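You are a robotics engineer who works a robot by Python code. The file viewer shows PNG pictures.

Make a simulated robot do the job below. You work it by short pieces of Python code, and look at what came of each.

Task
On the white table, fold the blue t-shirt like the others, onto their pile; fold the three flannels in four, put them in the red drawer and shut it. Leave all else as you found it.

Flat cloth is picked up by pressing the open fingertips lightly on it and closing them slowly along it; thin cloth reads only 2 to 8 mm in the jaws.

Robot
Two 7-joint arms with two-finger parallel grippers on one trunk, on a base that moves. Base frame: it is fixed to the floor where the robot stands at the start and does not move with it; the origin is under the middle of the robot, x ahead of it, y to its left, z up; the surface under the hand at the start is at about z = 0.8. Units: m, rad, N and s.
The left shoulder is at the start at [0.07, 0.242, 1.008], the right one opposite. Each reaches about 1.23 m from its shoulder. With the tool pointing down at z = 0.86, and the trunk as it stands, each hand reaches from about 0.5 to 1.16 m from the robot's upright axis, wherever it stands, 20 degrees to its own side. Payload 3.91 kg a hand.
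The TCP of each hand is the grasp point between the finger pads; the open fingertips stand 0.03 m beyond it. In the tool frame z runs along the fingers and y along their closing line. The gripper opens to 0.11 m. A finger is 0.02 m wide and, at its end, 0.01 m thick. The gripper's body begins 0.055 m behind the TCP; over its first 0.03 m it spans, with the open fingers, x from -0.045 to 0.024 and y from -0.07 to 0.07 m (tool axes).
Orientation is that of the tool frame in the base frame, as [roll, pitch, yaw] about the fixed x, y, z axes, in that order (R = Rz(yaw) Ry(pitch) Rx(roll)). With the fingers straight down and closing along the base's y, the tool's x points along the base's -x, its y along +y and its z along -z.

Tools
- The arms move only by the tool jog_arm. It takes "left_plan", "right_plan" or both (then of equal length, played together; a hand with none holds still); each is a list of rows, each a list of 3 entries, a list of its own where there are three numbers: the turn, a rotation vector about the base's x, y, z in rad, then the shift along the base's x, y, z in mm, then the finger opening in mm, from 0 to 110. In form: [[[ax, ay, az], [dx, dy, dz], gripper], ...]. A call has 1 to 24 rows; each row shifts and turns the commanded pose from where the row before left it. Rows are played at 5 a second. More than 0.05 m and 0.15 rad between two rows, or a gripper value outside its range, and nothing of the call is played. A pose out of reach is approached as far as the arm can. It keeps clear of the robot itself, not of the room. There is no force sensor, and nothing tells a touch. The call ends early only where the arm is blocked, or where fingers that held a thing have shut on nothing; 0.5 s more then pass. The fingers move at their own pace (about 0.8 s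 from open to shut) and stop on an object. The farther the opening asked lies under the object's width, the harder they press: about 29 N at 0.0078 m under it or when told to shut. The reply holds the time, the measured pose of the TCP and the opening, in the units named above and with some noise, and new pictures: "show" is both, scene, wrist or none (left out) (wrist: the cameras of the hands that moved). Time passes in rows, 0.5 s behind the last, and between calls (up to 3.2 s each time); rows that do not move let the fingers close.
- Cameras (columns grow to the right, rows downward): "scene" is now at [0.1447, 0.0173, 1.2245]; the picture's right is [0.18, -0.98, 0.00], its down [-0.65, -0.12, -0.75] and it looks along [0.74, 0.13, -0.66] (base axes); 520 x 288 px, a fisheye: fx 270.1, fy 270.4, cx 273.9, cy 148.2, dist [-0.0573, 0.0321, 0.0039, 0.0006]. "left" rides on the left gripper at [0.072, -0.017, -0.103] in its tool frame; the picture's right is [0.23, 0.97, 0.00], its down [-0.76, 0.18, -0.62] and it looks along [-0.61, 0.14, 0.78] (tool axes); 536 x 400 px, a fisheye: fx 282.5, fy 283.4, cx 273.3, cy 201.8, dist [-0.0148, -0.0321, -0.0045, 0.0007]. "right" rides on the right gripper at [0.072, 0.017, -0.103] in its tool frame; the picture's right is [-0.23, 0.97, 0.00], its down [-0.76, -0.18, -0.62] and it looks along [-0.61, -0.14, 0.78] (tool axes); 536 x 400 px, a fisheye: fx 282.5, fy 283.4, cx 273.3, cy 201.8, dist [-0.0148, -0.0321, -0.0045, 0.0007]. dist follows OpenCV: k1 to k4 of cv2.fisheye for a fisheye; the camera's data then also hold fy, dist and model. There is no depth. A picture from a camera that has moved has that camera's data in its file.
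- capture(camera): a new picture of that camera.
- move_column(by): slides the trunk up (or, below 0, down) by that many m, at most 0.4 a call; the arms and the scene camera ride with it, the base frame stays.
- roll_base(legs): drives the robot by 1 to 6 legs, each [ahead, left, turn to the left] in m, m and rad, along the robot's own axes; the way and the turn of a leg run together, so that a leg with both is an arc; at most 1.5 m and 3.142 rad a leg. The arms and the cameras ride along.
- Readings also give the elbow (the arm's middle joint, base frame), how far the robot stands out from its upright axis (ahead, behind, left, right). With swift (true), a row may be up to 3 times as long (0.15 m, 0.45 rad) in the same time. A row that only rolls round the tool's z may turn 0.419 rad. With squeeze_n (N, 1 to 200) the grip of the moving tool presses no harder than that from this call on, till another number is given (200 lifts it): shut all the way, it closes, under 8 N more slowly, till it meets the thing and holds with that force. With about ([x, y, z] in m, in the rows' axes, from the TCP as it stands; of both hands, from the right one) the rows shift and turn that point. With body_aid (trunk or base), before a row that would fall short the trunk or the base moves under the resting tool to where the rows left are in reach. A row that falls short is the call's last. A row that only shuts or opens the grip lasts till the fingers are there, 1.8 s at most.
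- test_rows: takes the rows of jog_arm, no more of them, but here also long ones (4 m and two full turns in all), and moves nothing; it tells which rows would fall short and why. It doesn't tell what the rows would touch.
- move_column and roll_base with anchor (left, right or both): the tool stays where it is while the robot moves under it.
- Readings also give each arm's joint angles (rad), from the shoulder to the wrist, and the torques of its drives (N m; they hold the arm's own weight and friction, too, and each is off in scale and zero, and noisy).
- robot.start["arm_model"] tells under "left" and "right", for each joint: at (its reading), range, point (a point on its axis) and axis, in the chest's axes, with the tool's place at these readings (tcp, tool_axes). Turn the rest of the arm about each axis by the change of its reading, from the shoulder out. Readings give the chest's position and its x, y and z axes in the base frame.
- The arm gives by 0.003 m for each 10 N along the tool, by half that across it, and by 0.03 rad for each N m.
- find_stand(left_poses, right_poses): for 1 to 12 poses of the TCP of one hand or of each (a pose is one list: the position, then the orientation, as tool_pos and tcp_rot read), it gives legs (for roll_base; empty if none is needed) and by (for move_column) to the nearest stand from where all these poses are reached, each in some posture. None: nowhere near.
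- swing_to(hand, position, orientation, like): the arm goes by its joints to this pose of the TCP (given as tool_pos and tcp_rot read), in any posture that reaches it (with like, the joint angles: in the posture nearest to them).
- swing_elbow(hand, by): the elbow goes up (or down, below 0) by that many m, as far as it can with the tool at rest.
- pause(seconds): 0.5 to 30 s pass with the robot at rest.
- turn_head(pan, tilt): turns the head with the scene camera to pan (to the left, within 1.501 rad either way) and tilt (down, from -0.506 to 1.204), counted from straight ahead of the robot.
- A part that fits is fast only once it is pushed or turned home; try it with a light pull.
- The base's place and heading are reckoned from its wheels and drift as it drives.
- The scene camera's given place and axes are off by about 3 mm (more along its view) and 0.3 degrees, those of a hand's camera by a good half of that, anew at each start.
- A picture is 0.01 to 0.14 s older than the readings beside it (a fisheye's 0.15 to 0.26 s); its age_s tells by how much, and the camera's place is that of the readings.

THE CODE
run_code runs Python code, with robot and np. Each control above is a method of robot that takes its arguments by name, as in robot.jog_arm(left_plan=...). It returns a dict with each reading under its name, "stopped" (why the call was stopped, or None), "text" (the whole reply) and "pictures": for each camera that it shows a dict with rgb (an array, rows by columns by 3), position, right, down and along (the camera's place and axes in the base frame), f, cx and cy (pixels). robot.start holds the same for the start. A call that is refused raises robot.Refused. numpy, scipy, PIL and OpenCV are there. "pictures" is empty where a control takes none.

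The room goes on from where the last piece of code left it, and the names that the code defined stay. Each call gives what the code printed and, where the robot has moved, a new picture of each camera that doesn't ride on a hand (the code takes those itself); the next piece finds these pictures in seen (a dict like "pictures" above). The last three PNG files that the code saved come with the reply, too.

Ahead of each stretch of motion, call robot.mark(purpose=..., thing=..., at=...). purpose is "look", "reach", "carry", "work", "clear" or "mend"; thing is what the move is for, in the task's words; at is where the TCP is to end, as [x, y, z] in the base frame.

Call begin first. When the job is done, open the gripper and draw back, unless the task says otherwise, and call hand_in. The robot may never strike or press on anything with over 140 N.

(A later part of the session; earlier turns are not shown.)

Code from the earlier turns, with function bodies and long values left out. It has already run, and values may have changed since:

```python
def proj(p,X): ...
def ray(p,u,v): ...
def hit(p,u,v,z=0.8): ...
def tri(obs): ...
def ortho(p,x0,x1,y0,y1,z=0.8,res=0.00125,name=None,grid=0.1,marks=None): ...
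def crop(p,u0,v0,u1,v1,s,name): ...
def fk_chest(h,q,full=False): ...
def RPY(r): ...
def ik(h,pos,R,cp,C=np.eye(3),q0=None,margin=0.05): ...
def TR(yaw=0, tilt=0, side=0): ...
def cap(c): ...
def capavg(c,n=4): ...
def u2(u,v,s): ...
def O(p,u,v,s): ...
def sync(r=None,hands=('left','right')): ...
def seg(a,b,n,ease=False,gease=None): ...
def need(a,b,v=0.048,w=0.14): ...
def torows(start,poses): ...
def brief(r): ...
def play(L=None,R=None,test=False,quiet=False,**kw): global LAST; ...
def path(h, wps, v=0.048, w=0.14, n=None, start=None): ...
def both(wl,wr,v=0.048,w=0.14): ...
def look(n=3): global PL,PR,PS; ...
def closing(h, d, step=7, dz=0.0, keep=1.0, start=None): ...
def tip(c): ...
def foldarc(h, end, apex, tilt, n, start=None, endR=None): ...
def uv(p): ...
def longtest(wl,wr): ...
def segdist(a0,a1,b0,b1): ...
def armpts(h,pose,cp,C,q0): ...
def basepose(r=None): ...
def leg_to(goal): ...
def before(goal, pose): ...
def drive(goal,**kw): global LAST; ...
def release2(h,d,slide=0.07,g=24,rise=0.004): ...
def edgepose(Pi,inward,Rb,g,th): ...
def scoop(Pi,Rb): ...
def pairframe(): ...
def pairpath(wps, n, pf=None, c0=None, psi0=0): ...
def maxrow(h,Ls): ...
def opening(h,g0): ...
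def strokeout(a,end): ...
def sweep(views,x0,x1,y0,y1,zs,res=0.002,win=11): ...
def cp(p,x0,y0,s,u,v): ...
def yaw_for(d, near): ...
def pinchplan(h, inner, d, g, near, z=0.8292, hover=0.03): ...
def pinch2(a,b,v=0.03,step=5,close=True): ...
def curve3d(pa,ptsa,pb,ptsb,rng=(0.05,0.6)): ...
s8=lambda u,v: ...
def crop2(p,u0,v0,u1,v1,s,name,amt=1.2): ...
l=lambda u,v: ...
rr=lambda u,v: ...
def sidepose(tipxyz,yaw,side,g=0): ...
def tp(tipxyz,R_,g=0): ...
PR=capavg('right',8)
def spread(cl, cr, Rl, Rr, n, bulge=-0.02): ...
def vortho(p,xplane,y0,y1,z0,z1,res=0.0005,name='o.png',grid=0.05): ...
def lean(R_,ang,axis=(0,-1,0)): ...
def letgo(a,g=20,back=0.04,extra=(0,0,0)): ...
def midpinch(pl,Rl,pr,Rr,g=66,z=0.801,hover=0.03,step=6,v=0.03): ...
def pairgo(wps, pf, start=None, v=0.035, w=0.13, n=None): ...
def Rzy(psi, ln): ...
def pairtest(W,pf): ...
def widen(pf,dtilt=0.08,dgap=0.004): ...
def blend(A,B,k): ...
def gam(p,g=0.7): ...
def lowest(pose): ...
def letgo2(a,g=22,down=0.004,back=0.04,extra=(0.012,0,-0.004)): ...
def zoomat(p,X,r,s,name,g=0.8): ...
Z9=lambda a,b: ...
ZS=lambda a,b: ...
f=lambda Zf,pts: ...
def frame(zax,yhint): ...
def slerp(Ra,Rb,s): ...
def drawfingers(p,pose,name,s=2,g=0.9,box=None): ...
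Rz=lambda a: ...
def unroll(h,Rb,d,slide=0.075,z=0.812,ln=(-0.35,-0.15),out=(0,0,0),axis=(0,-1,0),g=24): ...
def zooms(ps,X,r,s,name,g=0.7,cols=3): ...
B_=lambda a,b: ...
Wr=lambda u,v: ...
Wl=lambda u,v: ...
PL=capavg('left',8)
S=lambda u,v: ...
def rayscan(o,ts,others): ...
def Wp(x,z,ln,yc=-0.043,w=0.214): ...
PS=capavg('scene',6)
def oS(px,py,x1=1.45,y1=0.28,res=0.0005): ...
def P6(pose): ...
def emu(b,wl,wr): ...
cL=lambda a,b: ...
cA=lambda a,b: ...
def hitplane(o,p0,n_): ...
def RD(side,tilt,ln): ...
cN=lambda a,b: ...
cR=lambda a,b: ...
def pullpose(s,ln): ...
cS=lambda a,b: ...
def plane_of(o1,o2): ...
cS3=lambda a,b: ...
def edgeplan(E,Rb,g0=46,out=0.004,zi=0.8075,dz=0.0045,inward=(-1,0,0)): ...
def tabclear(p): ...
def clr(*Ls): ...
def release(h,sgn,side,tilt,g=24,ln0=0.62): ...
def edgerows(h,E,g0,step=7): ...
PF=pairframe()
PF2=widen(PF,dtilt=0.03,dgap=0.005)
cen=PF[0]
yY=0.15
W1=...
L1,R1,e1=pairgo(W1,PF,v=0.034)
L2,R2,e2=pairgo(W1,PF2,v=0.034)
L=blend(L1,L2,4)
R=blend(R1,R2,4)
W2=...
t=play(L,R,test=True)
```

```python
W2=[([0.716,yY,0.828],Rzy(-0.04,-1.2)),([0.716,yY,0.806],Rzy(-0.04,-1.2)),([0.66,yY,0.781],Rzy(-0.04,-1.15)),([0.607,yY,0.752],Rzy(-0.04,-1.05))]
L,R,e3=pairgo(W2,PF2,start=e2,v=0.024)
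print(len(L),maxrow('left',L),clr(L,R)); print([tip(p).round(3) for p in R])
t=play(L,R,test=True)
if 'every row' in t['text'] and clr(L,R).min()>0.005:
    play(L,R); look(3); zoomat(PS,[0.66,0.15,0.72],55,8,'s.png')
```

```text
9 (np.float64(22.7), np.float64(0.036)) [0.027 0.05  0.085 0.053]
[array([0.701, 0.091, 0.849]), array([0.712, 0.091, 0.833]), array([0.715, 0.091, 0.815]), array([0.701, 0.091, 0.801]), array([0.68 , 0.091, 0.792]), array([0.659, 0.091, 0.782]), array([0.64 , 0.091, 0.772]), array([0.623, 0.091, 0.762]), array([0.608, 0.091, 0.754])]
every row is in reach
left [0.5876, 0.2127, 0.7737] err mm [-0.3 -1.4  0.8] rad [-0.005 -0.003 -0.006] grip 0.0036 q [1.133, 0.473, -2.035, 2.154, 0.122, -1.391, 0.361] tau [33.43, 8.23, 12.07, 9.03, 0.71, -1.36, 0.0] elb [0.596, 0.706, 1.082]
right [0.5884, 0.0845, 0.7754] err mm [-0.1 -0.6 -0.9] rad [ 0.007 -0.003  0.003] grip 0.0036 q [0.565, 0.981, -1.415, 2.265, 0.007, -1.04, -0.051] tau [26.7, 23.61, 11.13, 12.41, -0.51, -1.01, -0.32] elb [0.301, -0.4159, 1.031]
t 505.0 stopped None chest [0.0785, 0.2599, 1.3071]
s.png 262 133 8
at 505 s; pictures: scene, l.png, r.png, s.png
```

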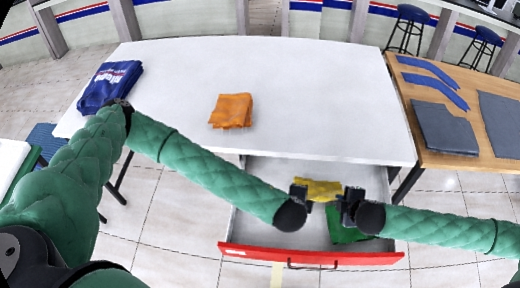

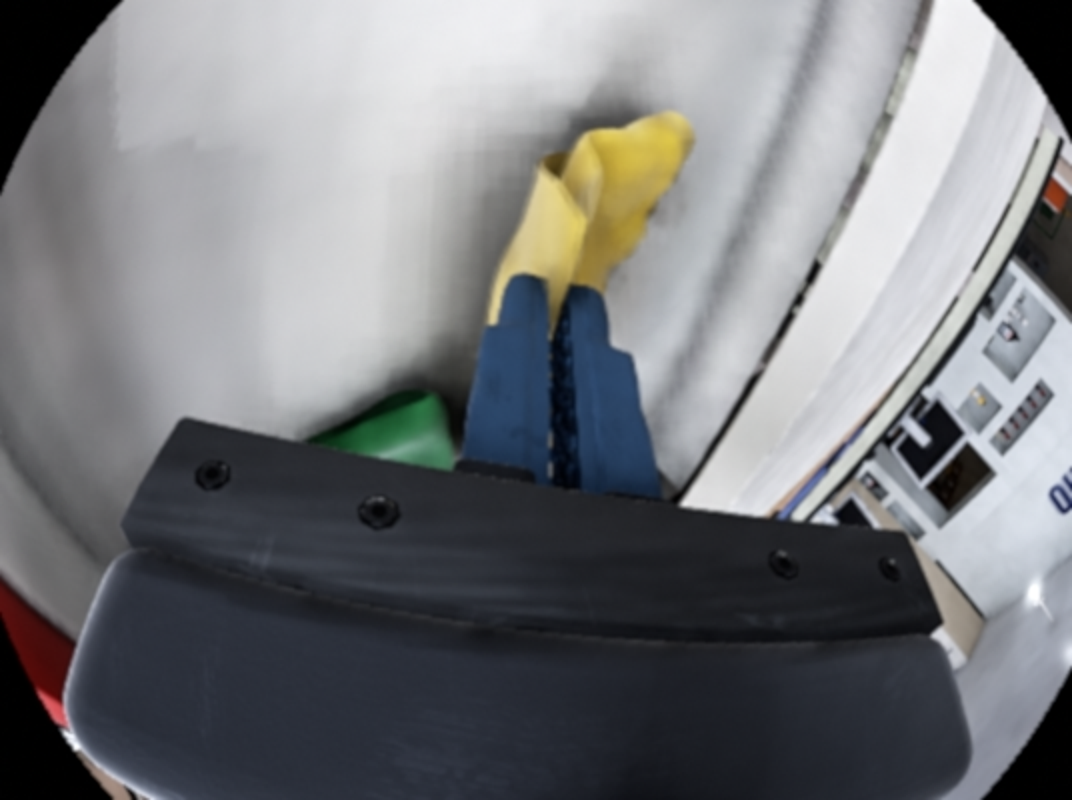

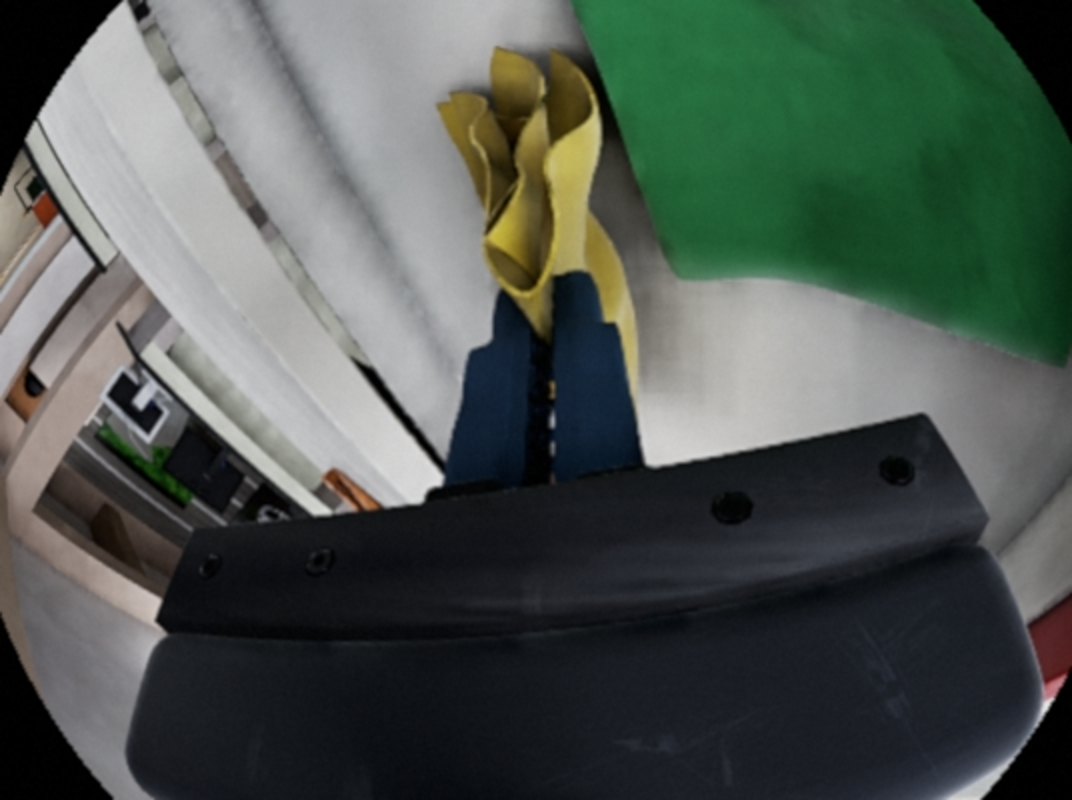

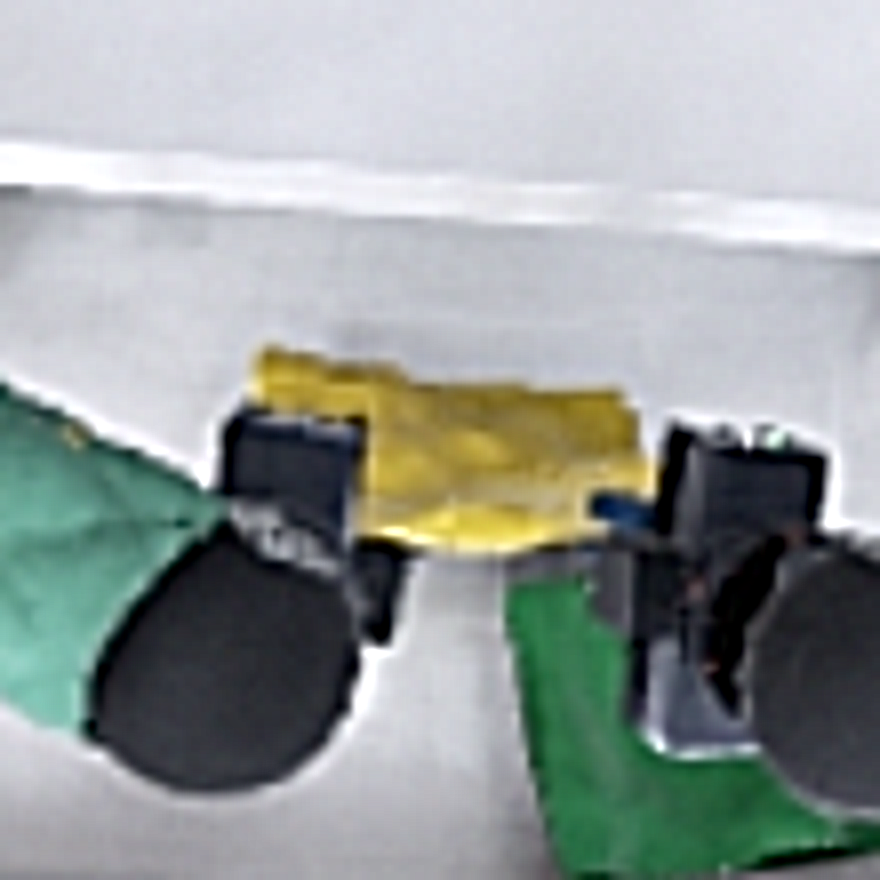

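```python
W3=[([0.612,yY+0.002,0.732],Rzy(-0.04,-1.02)),([0.624,yY+0.004,0.714],Rzy(-0.04,-0.97))]
L,R,e4=pairgo(W3,PF2,start=e3,v=0.014)
print(len(L),maxrow('left',L),clr(L,R),lowest(R[-1]))
t=play(L,R,test=True)
if 'every row' in t['text'] and clr(L,R).min()>0.005:
    play(L,R); look(3); zoomat(PS,[0.66,0.15,0.72],55,8,'s.png')
```

```text
4 (np.float64(11.2), np.float64(0.026)) [0.106 0.048 0.071 0.015] (np.float64(0.7381), np.float64(0.7081))
every row is in reach
left [0.6064, 0.2164, 0.7367] err mm [-0.2 -1.7  0.3] rad [-0.008  0.     0.002] grip 0.0036 q [1.121, 0.48, -2.03, 2.073, 0.19, -1.279, 0.346] tau [33.74, 7.08, 12.25, 9.12, 0.54, -1.06, -0.1] elb [0.592, 0.709, 1.077]
right [0.6076, 0.0886, 0.7389] err mm [ 0.1 -0.5 -0.8] rad [0.007 0.001 0.002] grip 0.0034 q [0.586, 0.939, -1.422, 2.176, 0.113, -1.007, -0.089] tau [27.62, 22.98, 11.58, 12.42, -0.64, -0.86, -0.36] elb [0.317, -0.402, 1.02]
t 506.6 stopped None chest [0.0795, 0.26, 1.3073]
s.png 262 133 8
at 507 s; pictures: scene, l.png, r.png, s.png
```

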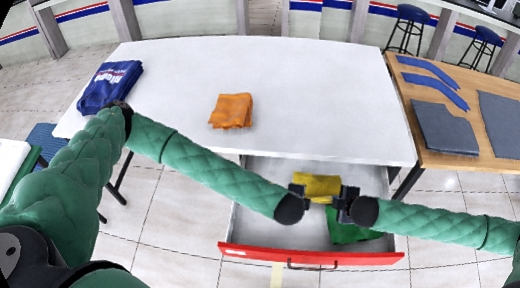

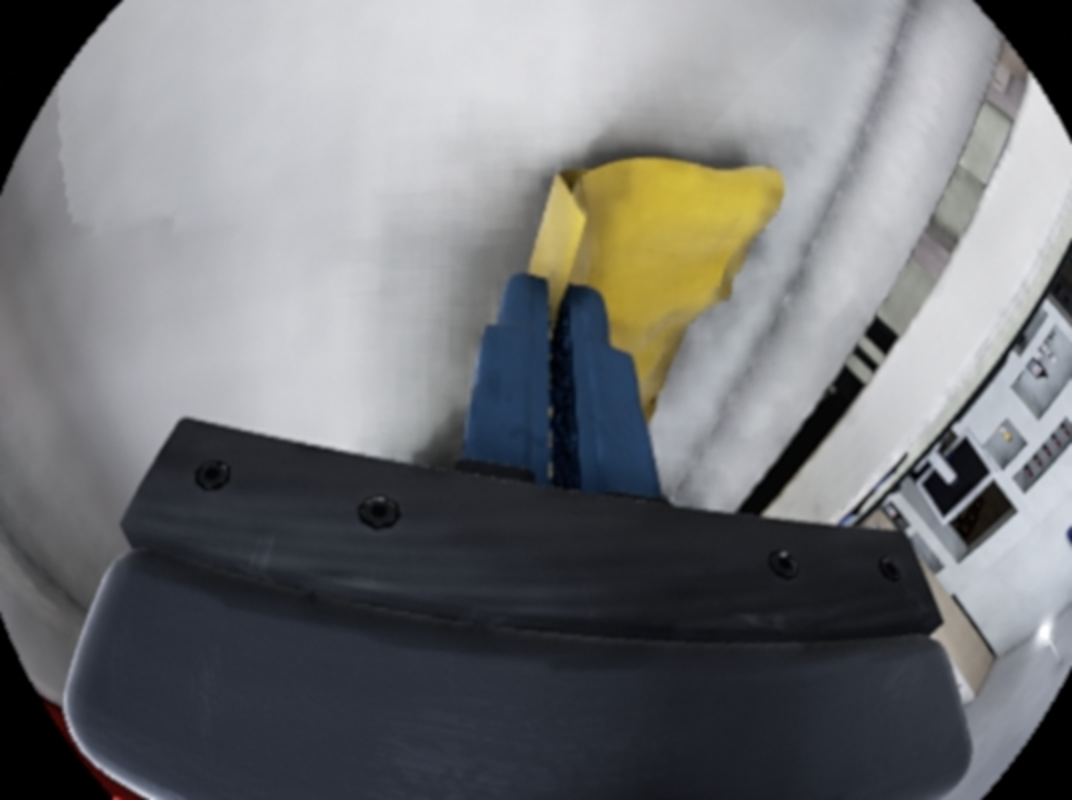

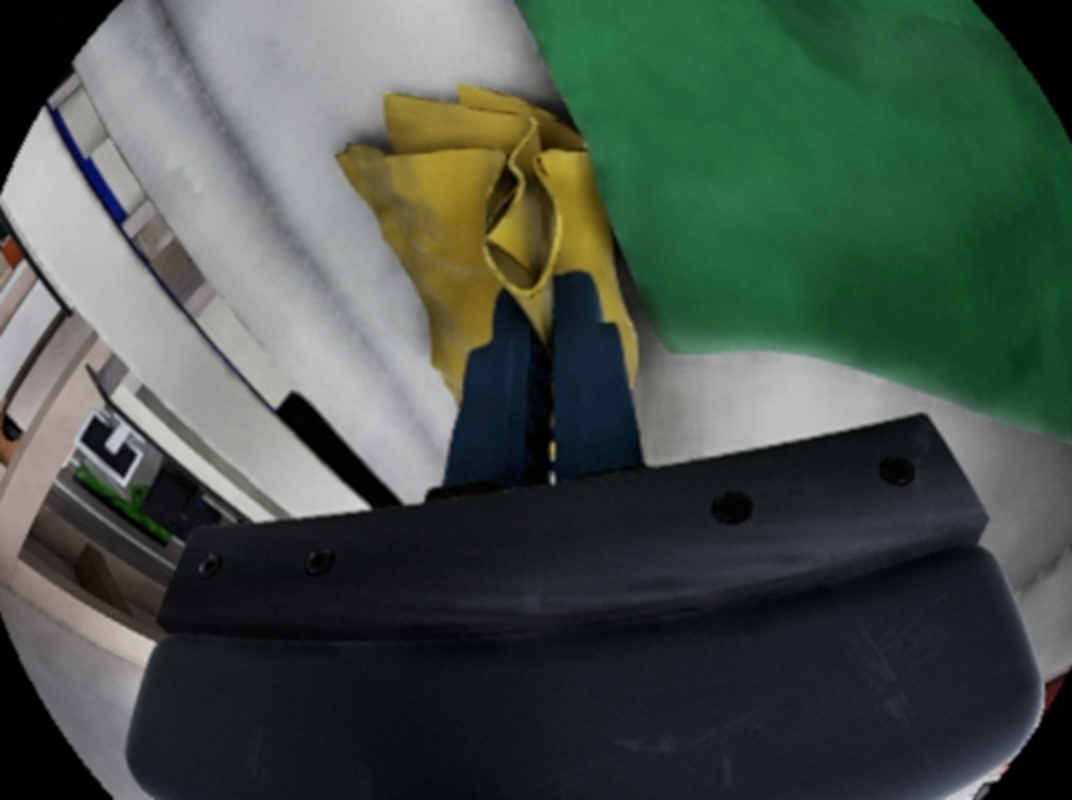

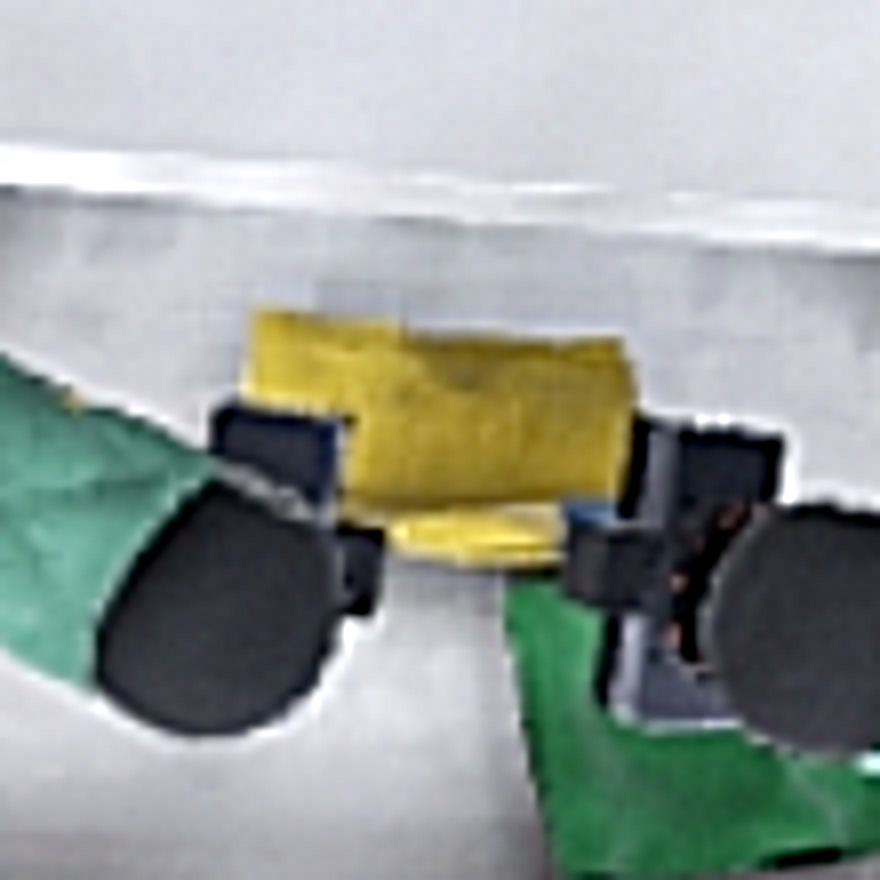

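```python
for nm,(u,v),z in [('top',(337,155),0.703),('2nd',(347,145),0.70),('3rd',(387,93),0.696),('bottom',(460,85),0.692),('ruck',(590,150),0.695),('ruck mid',(637,360),0.697)]: print(nm,hit(*O(PR,u,v,2),z=z).round(3))
print('left top',hit(*O(PL,783,180,2),z=0.705).round(3))
crop2(gam(PR,0.7),160,30,330,210,6,'r.png'); crop2(gam(PL,0.9),250,65,400,215,6,'l.png')
```

```text
top [0.701 0.05  0.703]
2nd [0.697 0.048 0.7  ]
3rd [0.671 0.034 0.696]
bottom [0.647 0.037 0.692]
ruck [0.612 0.056 0.695]
ruck mid [0.614 0.13  0.697]
left top [0.726 0.237 0.705]
at 507 s; pictures: r.png, l.png
```

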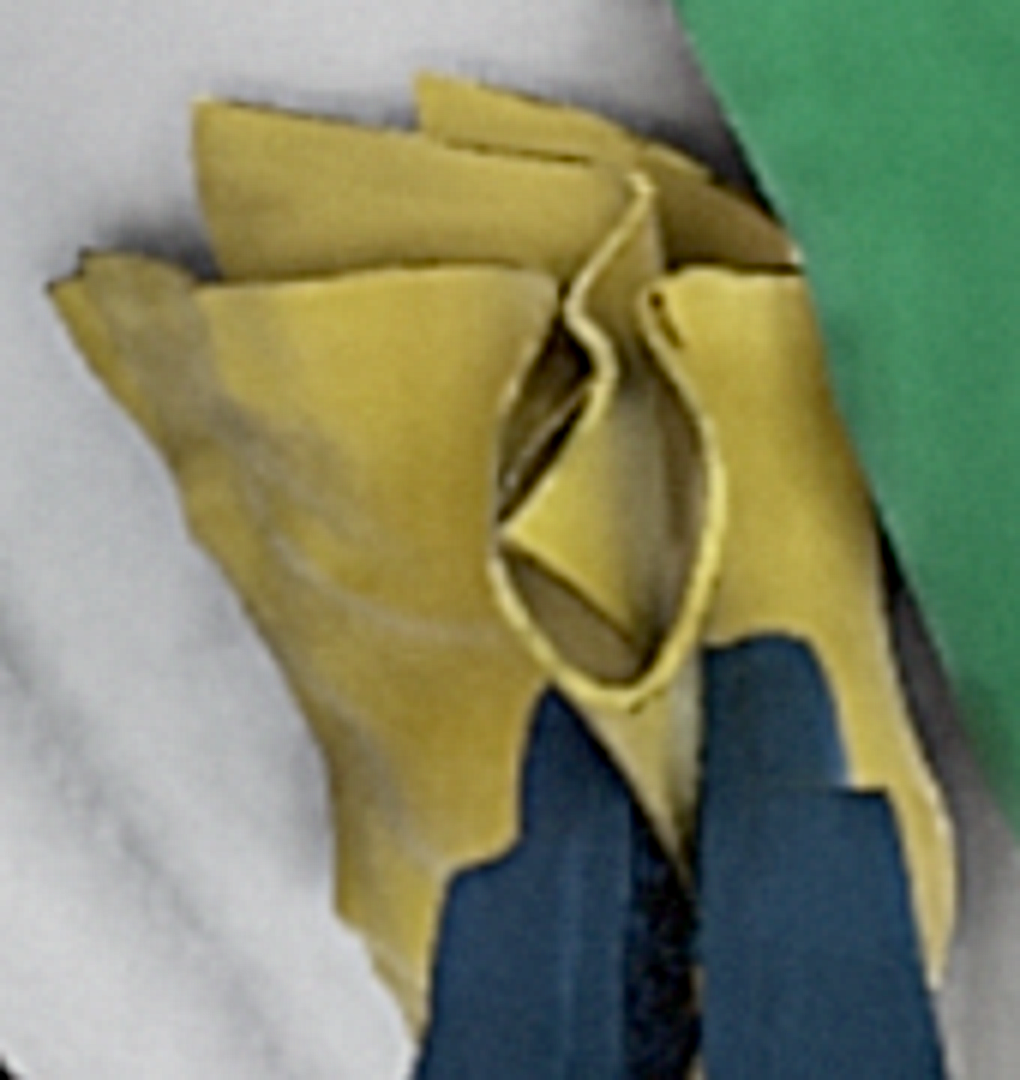

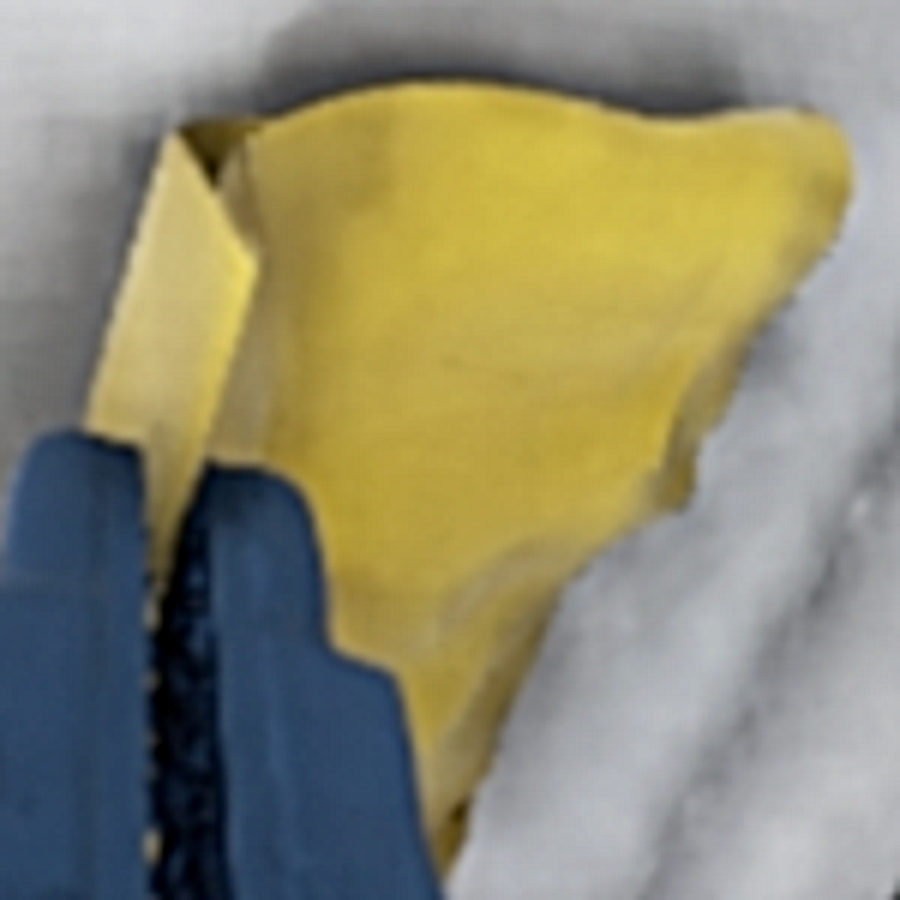

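```python
yY=0.243
W4=[([0.625,0.185,0.785],Rzy(-0.04,-0.7)),([0.60,0.23,0.85],Rzy(-0.05,-0.2)),([0.50,yY,0.865],Rzy(-0.07,0.5))]
L,R,e5=pairgo(W4,PF2,start=e4,v=0.034,w=0.14)
print(len(L),maxrow('left',L),clr(L,R))
W5=[([0.482,yY,0.83],Rzy(-0.07,0.5)),([0.486,yY,0.80],Rzy(-0.07,0.5)),([0.525,yY,0.765],Rzy(-0.07,0.48)),([0.565,yY,0.733],Rzy(-0.07,0.38)),([0.59,yY,0.716],Rzy(-0.07,0.22)),([0.65,yY,0.715],Rzy(-0.07,-0.28)),([0.70,yY,0.715],Rzy(-0.07,-0.68)),([0.733,yY,0.715],Rzy(-0.07,-0.9))]
L5,R5,e6=pairgo(W5,PF2,start=e5,v=0.027); print(len(L5),clr(L5,R5),[clr([a],[b])[0] for a,b in zip(L5,R5)])
pairtest(W4+W5,PF2)
t=play(L,R,test=True)
if 'every row' in t['text'] and clr(L,R).min()>0.005:
    robot.mark(purpose='mend',thing='folded yellow flannel: lay it again, flat',at=[0.72,0.18,0.74])
    play(L,R)
```

```text
13 (np.float64(27.3), np.float64(0.13)) [0.103 0.076 0.095 0.038]
19 [0.01  0.061 0.034 0.018] [np.float64(0.132), np.float64(0.126), np.float64(0.116), np.float64(0.101), np.float64(0.081), np.float64(0.061), np.float64(0.044), np.float64(0.028), np.float64(0.018), np.float64(0.017), np.float64(0.019), np.float64(0.019), np.float64(0.016), np.float64(0.015), np.float64(0.011), np.float64(0.01), np.float64(0.011), np.float64(0.014), np.float64(0.016)]
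every row is in reach
every row is in reach
left [0.5218, 0.3061, 0.8836] err mm [-0.4 -0.7 -0. ] rad [-0.004 -0.002  0.005] grip 0.0034 q [1.276, 0.693, -1.845, 2.033, 2.061, -1.283, -0.415] tau [37.36, 5.88, 15.88, 7.41, 1.24, -1.21, 0.13] elb [0.574, 0.808, 1.17]
right [0.5219, 0.1776, 0.8841] err mm [-0.2 -0.2 -0.9] rad [ 0.002 -0.001 -0.005] grip 0.0032 q [0.841, 0.723, -1.318, 2.042, 1.834, -1.618, -0.133] tau [40.25, 13.08, 14.95, 10.5, 0.78, -0.94, -0.26] elb [0.448, -0.322, 1.028]
t 509.7 stopped None chest [0.0807, 0.2617, 1.3067]
at 510 s; pictures: scene
```

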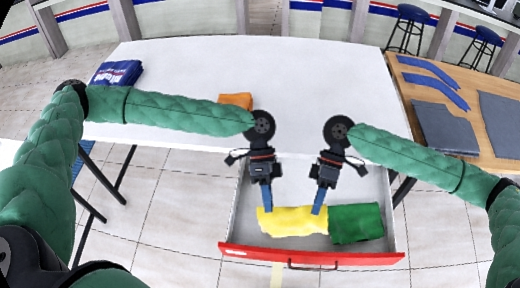

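```python
look(3)
zoomat(PS,[0.5,0.243,0.8],65,7,'s.png')
```

```text
s.png 224 157 7
at 511 s; pictures: l.png, r.png, s.png
```

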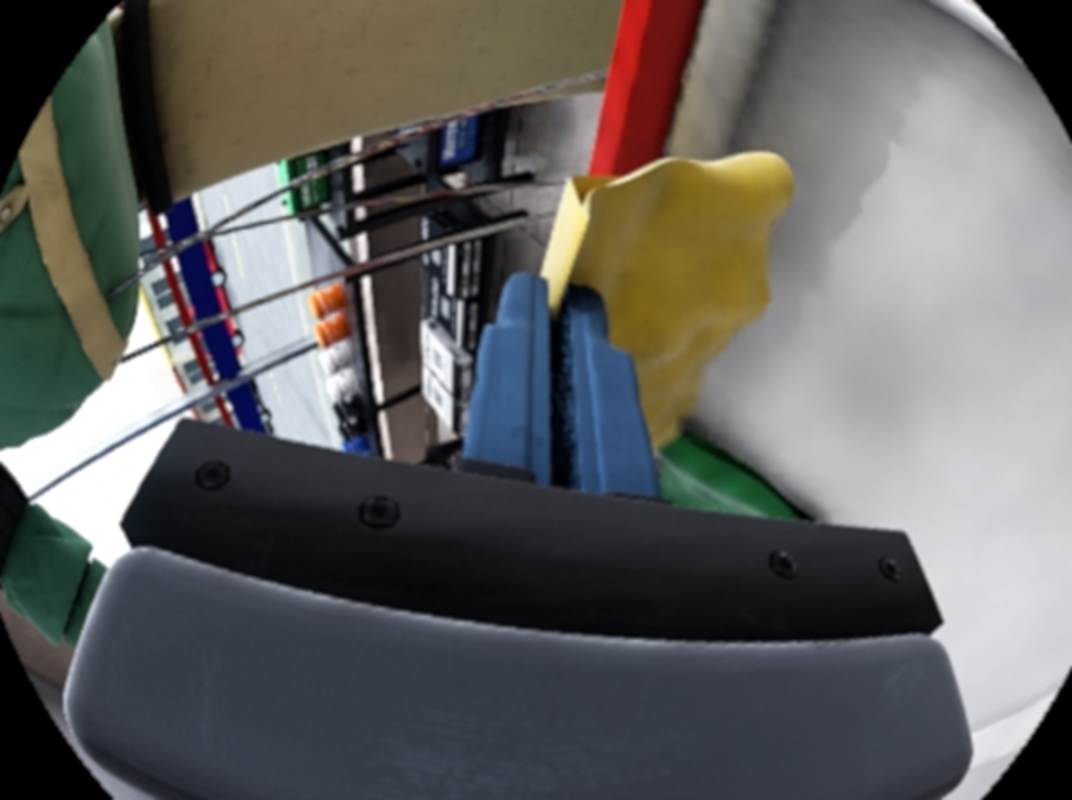

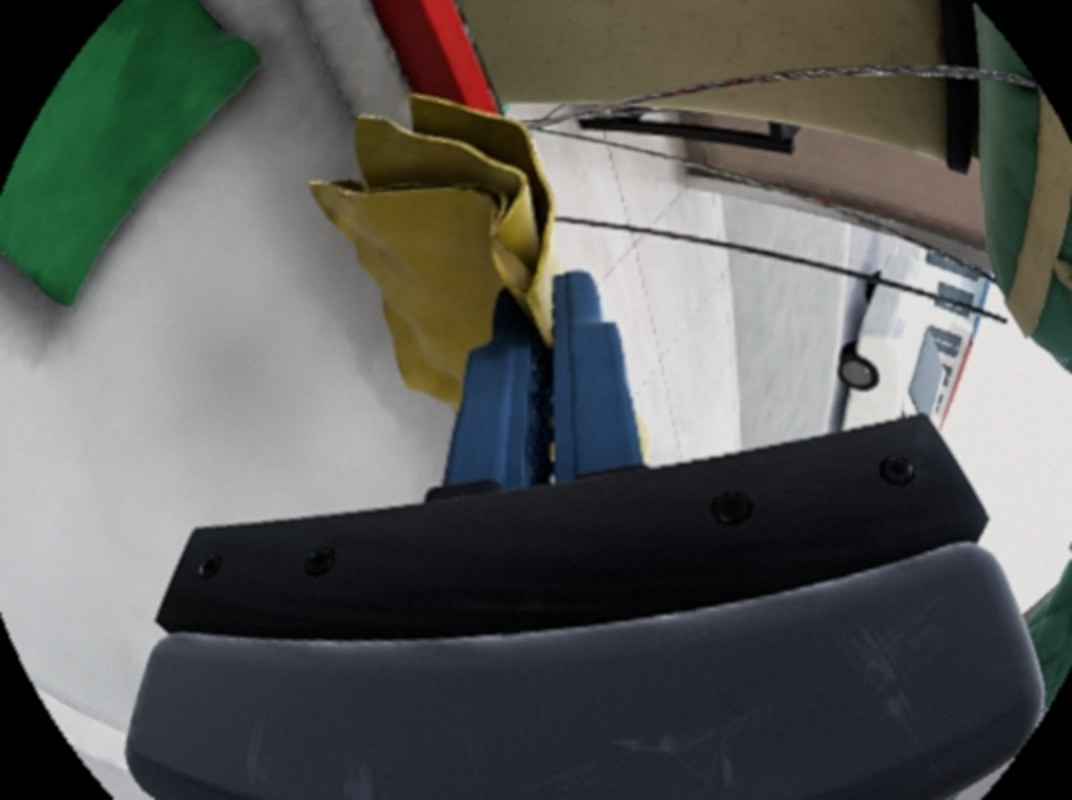

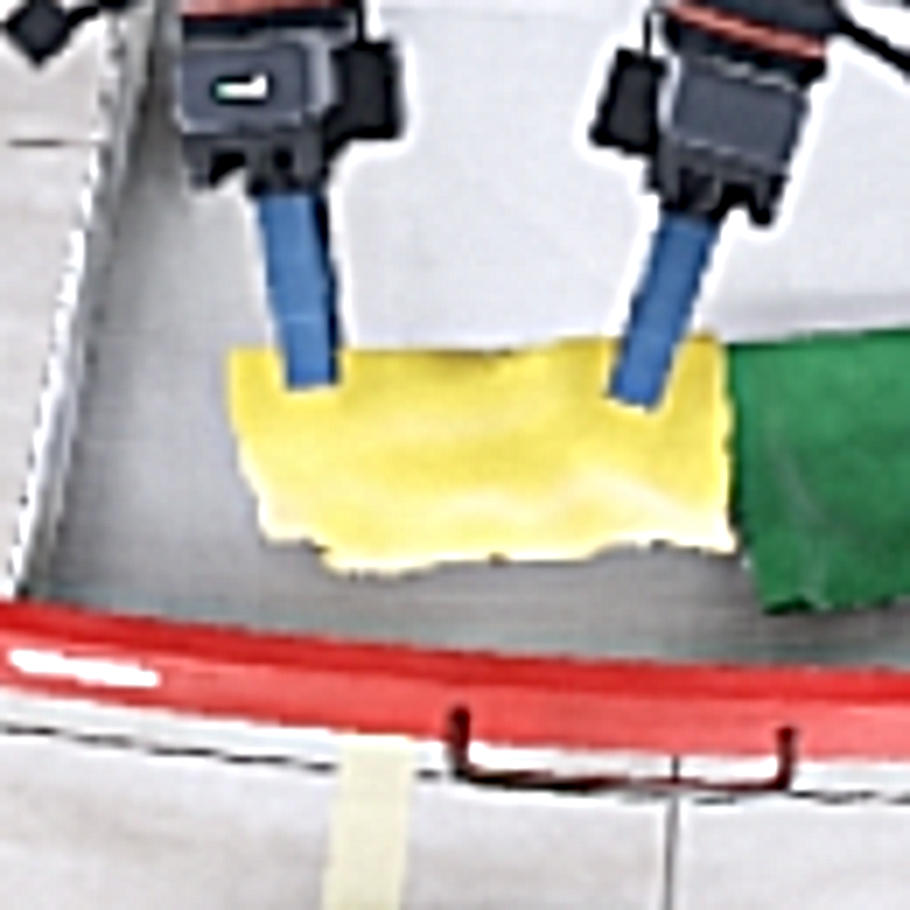

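```python
for nm,obs in [('lead-right',[O(PL,697,420,2),O(PR,312,183,2)]),('lead-left',[O(PL,768,300,2),O(PR,405,385,2)]),('trail-right',[O(PR,412,97,2),cp(PS,224,157,7,738,550)])]:
    X,e=tri(obs); print(nm,X.round(3),e)
print(hit(*O(PL,785,170,2),z=0.745).round(3))
```

```text
lead-right [0.492 0.159 0.729] [array([-4. , -2.1]), array([-5.2,  3.5])]
lead-left [0.511 0.266 0.744] [array([0.1, 0.1]), array([ 0.1, -0.1])]
trail-right [0.466 0.132 0.799] [array([-0.2, -3.3]), array([-0.7, -0.4])]
[0.497 0.323 0.745]
at 511 s; pictures: none, as the robot has not moved
```

```python
yY=0.247; ps=-0.07
W5=[([0.466,yY,0.835],Rzy(ps,0.5)),([0.47,yY,0.812],Rzy(ps,0.5)),([0.53,yY,0.787],Rzy(ps,0.47)),([0.575,yY,0.755],Rzy(ps,0.36)),([0.605,yY,0.729],Rzy(ps,0.14)),([0.655,yY,0.718],Rzy(ps,-0.32))]
L,R,e6=pairgo(W5,PF2,start=e5,v=0.027); print(len(L),clr(L,R),maxrow('left',L))
t=play(L,R,test=True)
if 'every row' in t['text'] and clr(L,R).min()>0.005:
    robot.mark(purpose='carry',thing='folded yellow flannel into the red drawer',at=[0.72,0.18,0.74])
    play(L,R); look(3); zoomat(PS,[0.6,0.243,0.7],55,8,'s.png')
```

```text
15 [0.017 0.057 0.056 0.025] (np.float64(23.2), np.float64(0.117))
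every row is in reach
left [0.656, 0.3096, 0.7472] err mm [-0.5 -1.2  0.2] rad [-0.002  0.002  0.002] grip 0.0032 q [1.283, 0.641, -1.981, 1.943, 1.176, -0.969, -0.229] tau [37.44, 7.93, 14.79, 6.32, 0.65, -0.75, 0.07] elb [0.587, 0.785, 1.164]
right [0.6557, 0.1815, 0.7481] err mm [ 0.2 -0.3  0.3] rad [0.005 0.006 0.003] grip 0.0032 q [0.824, 0.7, -1.415, 1.944, 1.023, -1.258, -0.295] tau [40.91, 12.92, 15.12, 10.61, -0.14, -0.68, -0.23] elb [0.447, -0.312, 1.014]
t 514.5 stopped None chest [0.0811, 0.2619, 1.3065]
s.png 234 150 8
at 515 s; pictures: scene, l.png, r.png, s.png
```

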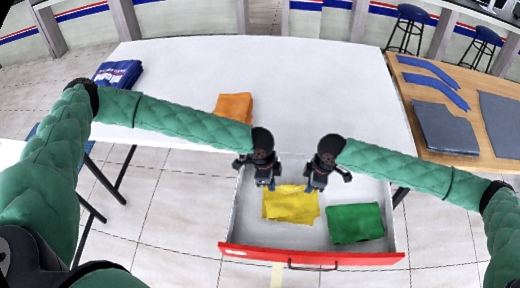

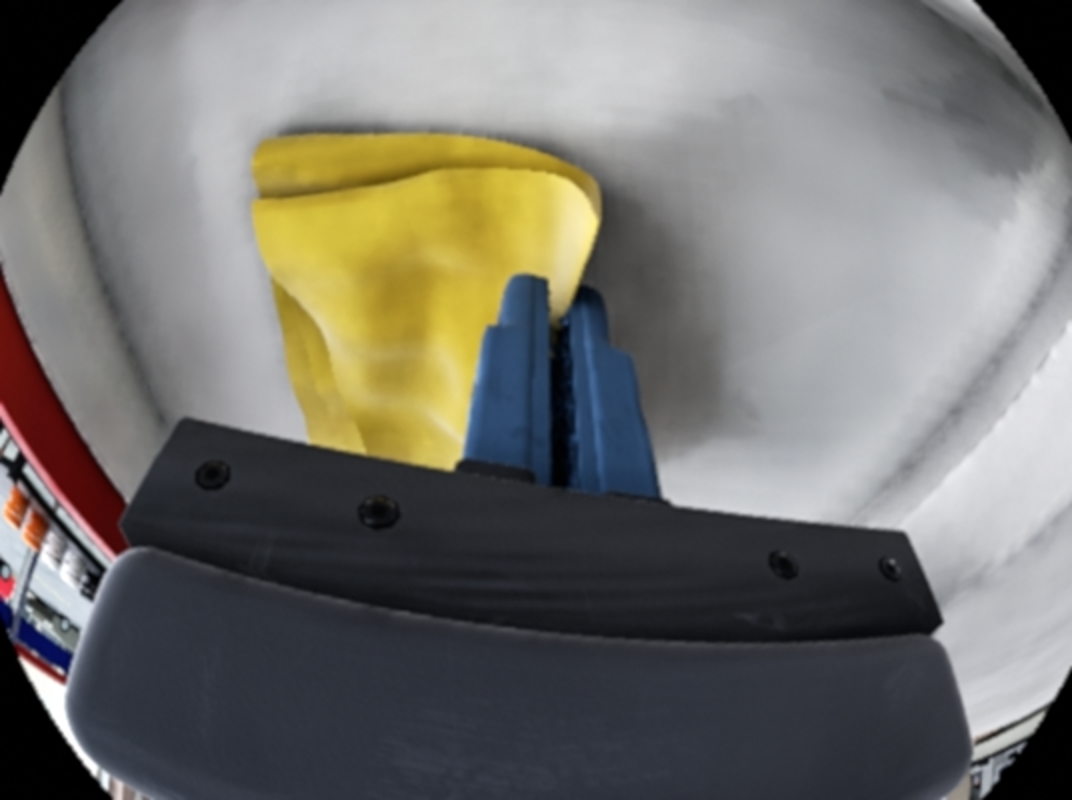

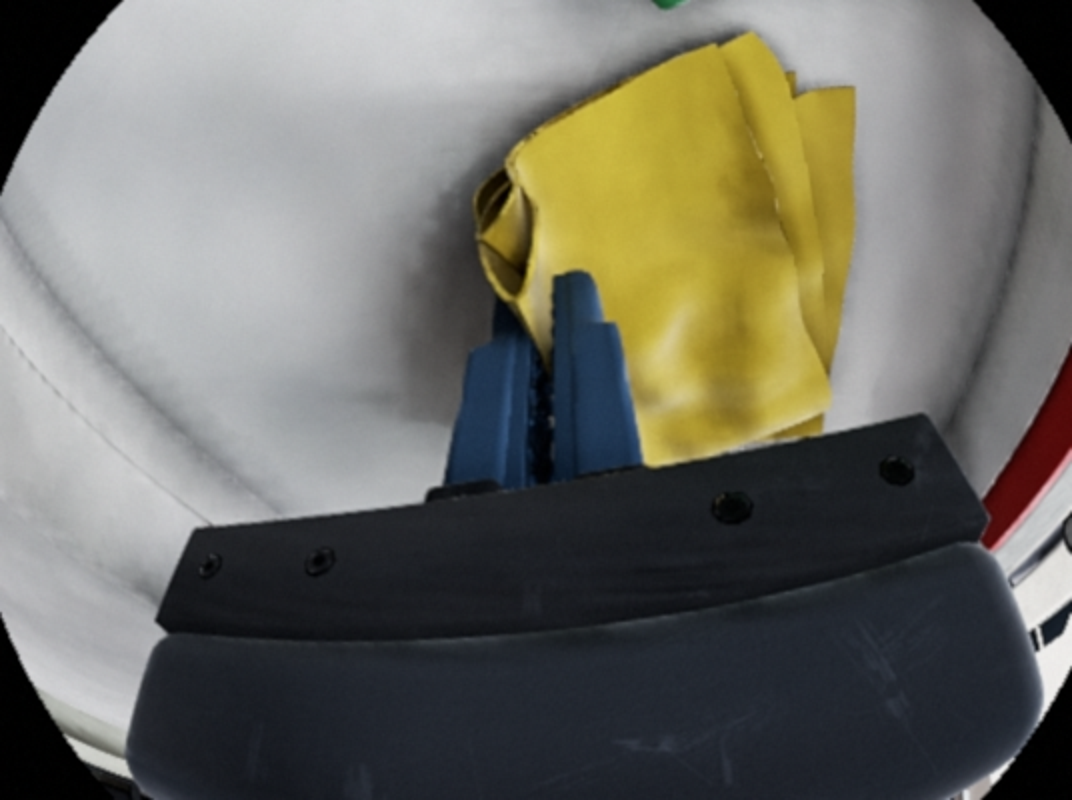

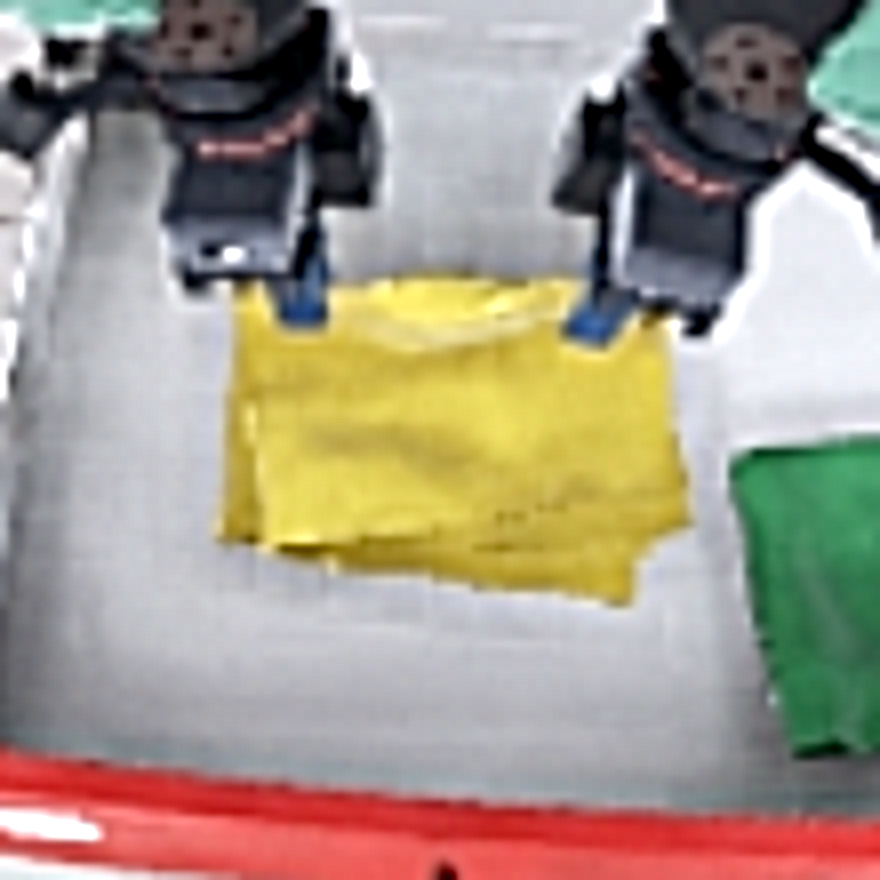

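```python
for nm,(u,v),z in [('top',(717,45),0.701),('2nd',(750,33),0.698),('3rd',(793,72),0.695),('bottom',(855,88),0.691)]: print(nm,hit(*O(PR,u,v,2),z=z).round(3))
for nm,(u,v),z in [('top L',(253,202),0.712),('bottom L',(255,150),0.695)]: print(nm,hit(*O(PL,u,v,2),z=z).round(3))
ortho(PR,0.48,0.72,0.08,0.38,z=0.698,res=0.0003,name='r.png',grid=0.05)
ortho(PL,0.48,0.72,0.08,0.38,z=0.698,res=0.0003,name='l.png',grid=0.05)
ortho(PS,0.48,0.72,0.08,0.38,z=0.698,res=0.0003,name='s.png',grid=0.05)
```

```text
top [0.594 0.134 0.701]
2nd [0.583 0.133 0.698]
3rd [0.571 0.148 0.695]
bottom [0.548 0.157 0.691]
top L [0.569 0.328 0.712]
bottom L [0.561 0.337 0.695]
at 515 s; pictures: r.png, l.png, s.png
```

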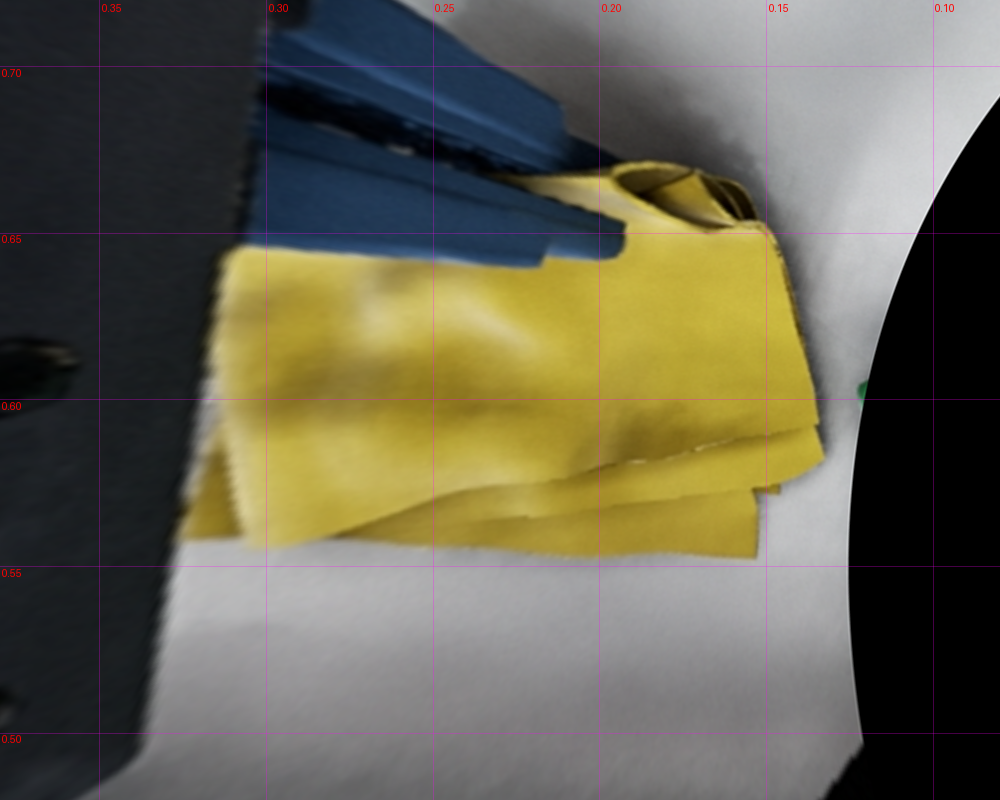

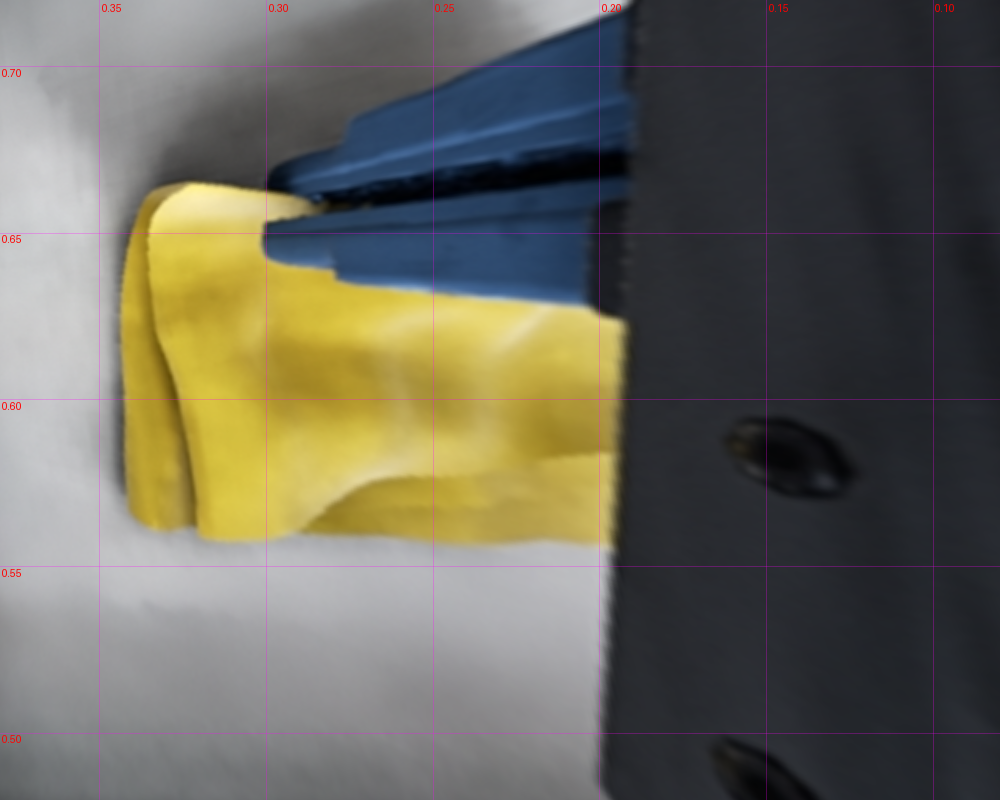

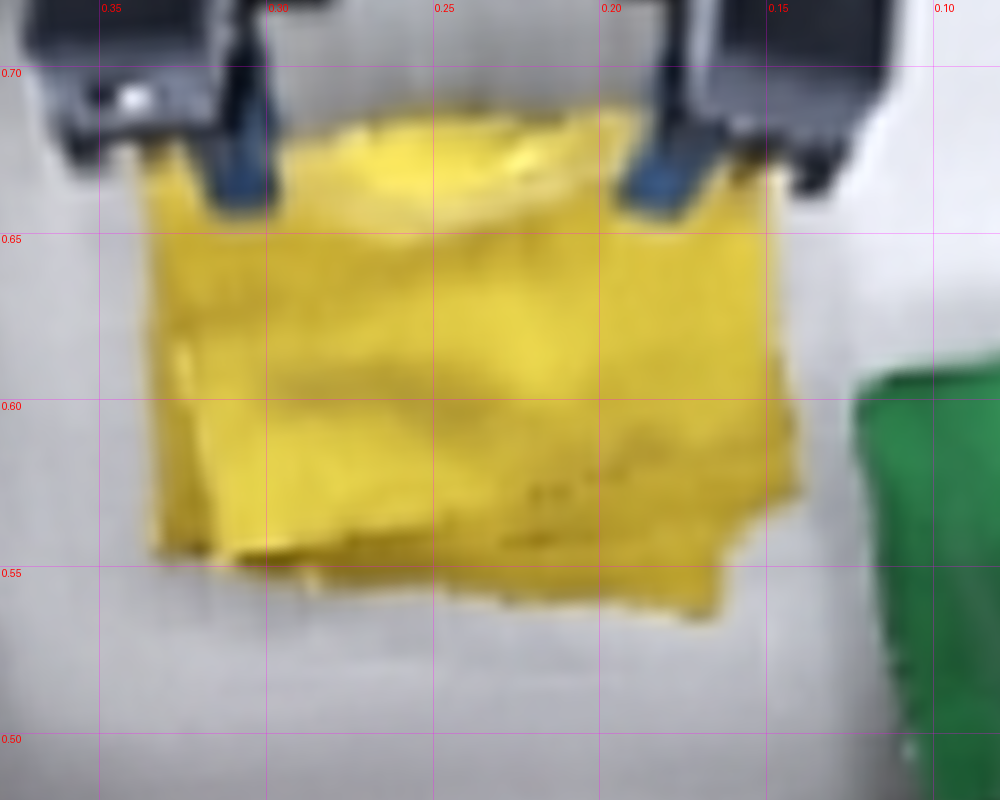

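```python
W6=[([0.69,0.238,0.73],Rzy(ps,-0.45)),([0.711,0.21,0.748],Rzy(ps,-0.45))]
L,R,e7=pairgo(W6,PF2,start=e6,v=0.024); print(len(L),clr(L,R),maxrow('left',L),tip(L[-1]),tip(R[-1]))
t=play(L,R,test=True)
if 'every row' in t['text'] and clr(L,R).min()>0.005:
    play(L,R); look(3); ortho(PS,0.54,0.78,0.05,0.35,z=0.69,res=0.0003,name='s.png',grid=0.05)
```

```text
4 [0.007 0.171 0.085 0.031] (np.float64(20.2), np.float64(0.068)) [0.7110711  0.26864901 0.74745434] [0.7109289  0.15135099 0.74854566]
every row is in reach
left [0.7091, 0.2718, 0.7771] err mm [ 0.3 -2.   0.2] rad [-0.005  0.004  0.001] grip 0.0032 q [1.323, 0.578, -1.95, 1.902, 1.1, -0.986, -0.176] tau [40.23, 6.35, 15.44, 5.91, 0.51, -0.74, 0.01] elb [0.609, 0.755, 1.178]
right [0.7076, 0.1436, 0.7763] err mm [-0.  -1.2 -1.3] rad [ 0.009  0.001 -0.002] grip 0.0032 q [0.859, 0.754, -1.381, 1.944, 0.97, -1.211, -0.346] tau [42.27, 13.69, 15.67, 9.95, -0.35, -0.73, -0.05] elb [0.4441, -0.335, 1.038]
t 515.8 stopped None chest [0.0817, 0.2607, 1.3058]
at 516 s; pictures: scene, l.png, r.png, s.png
```

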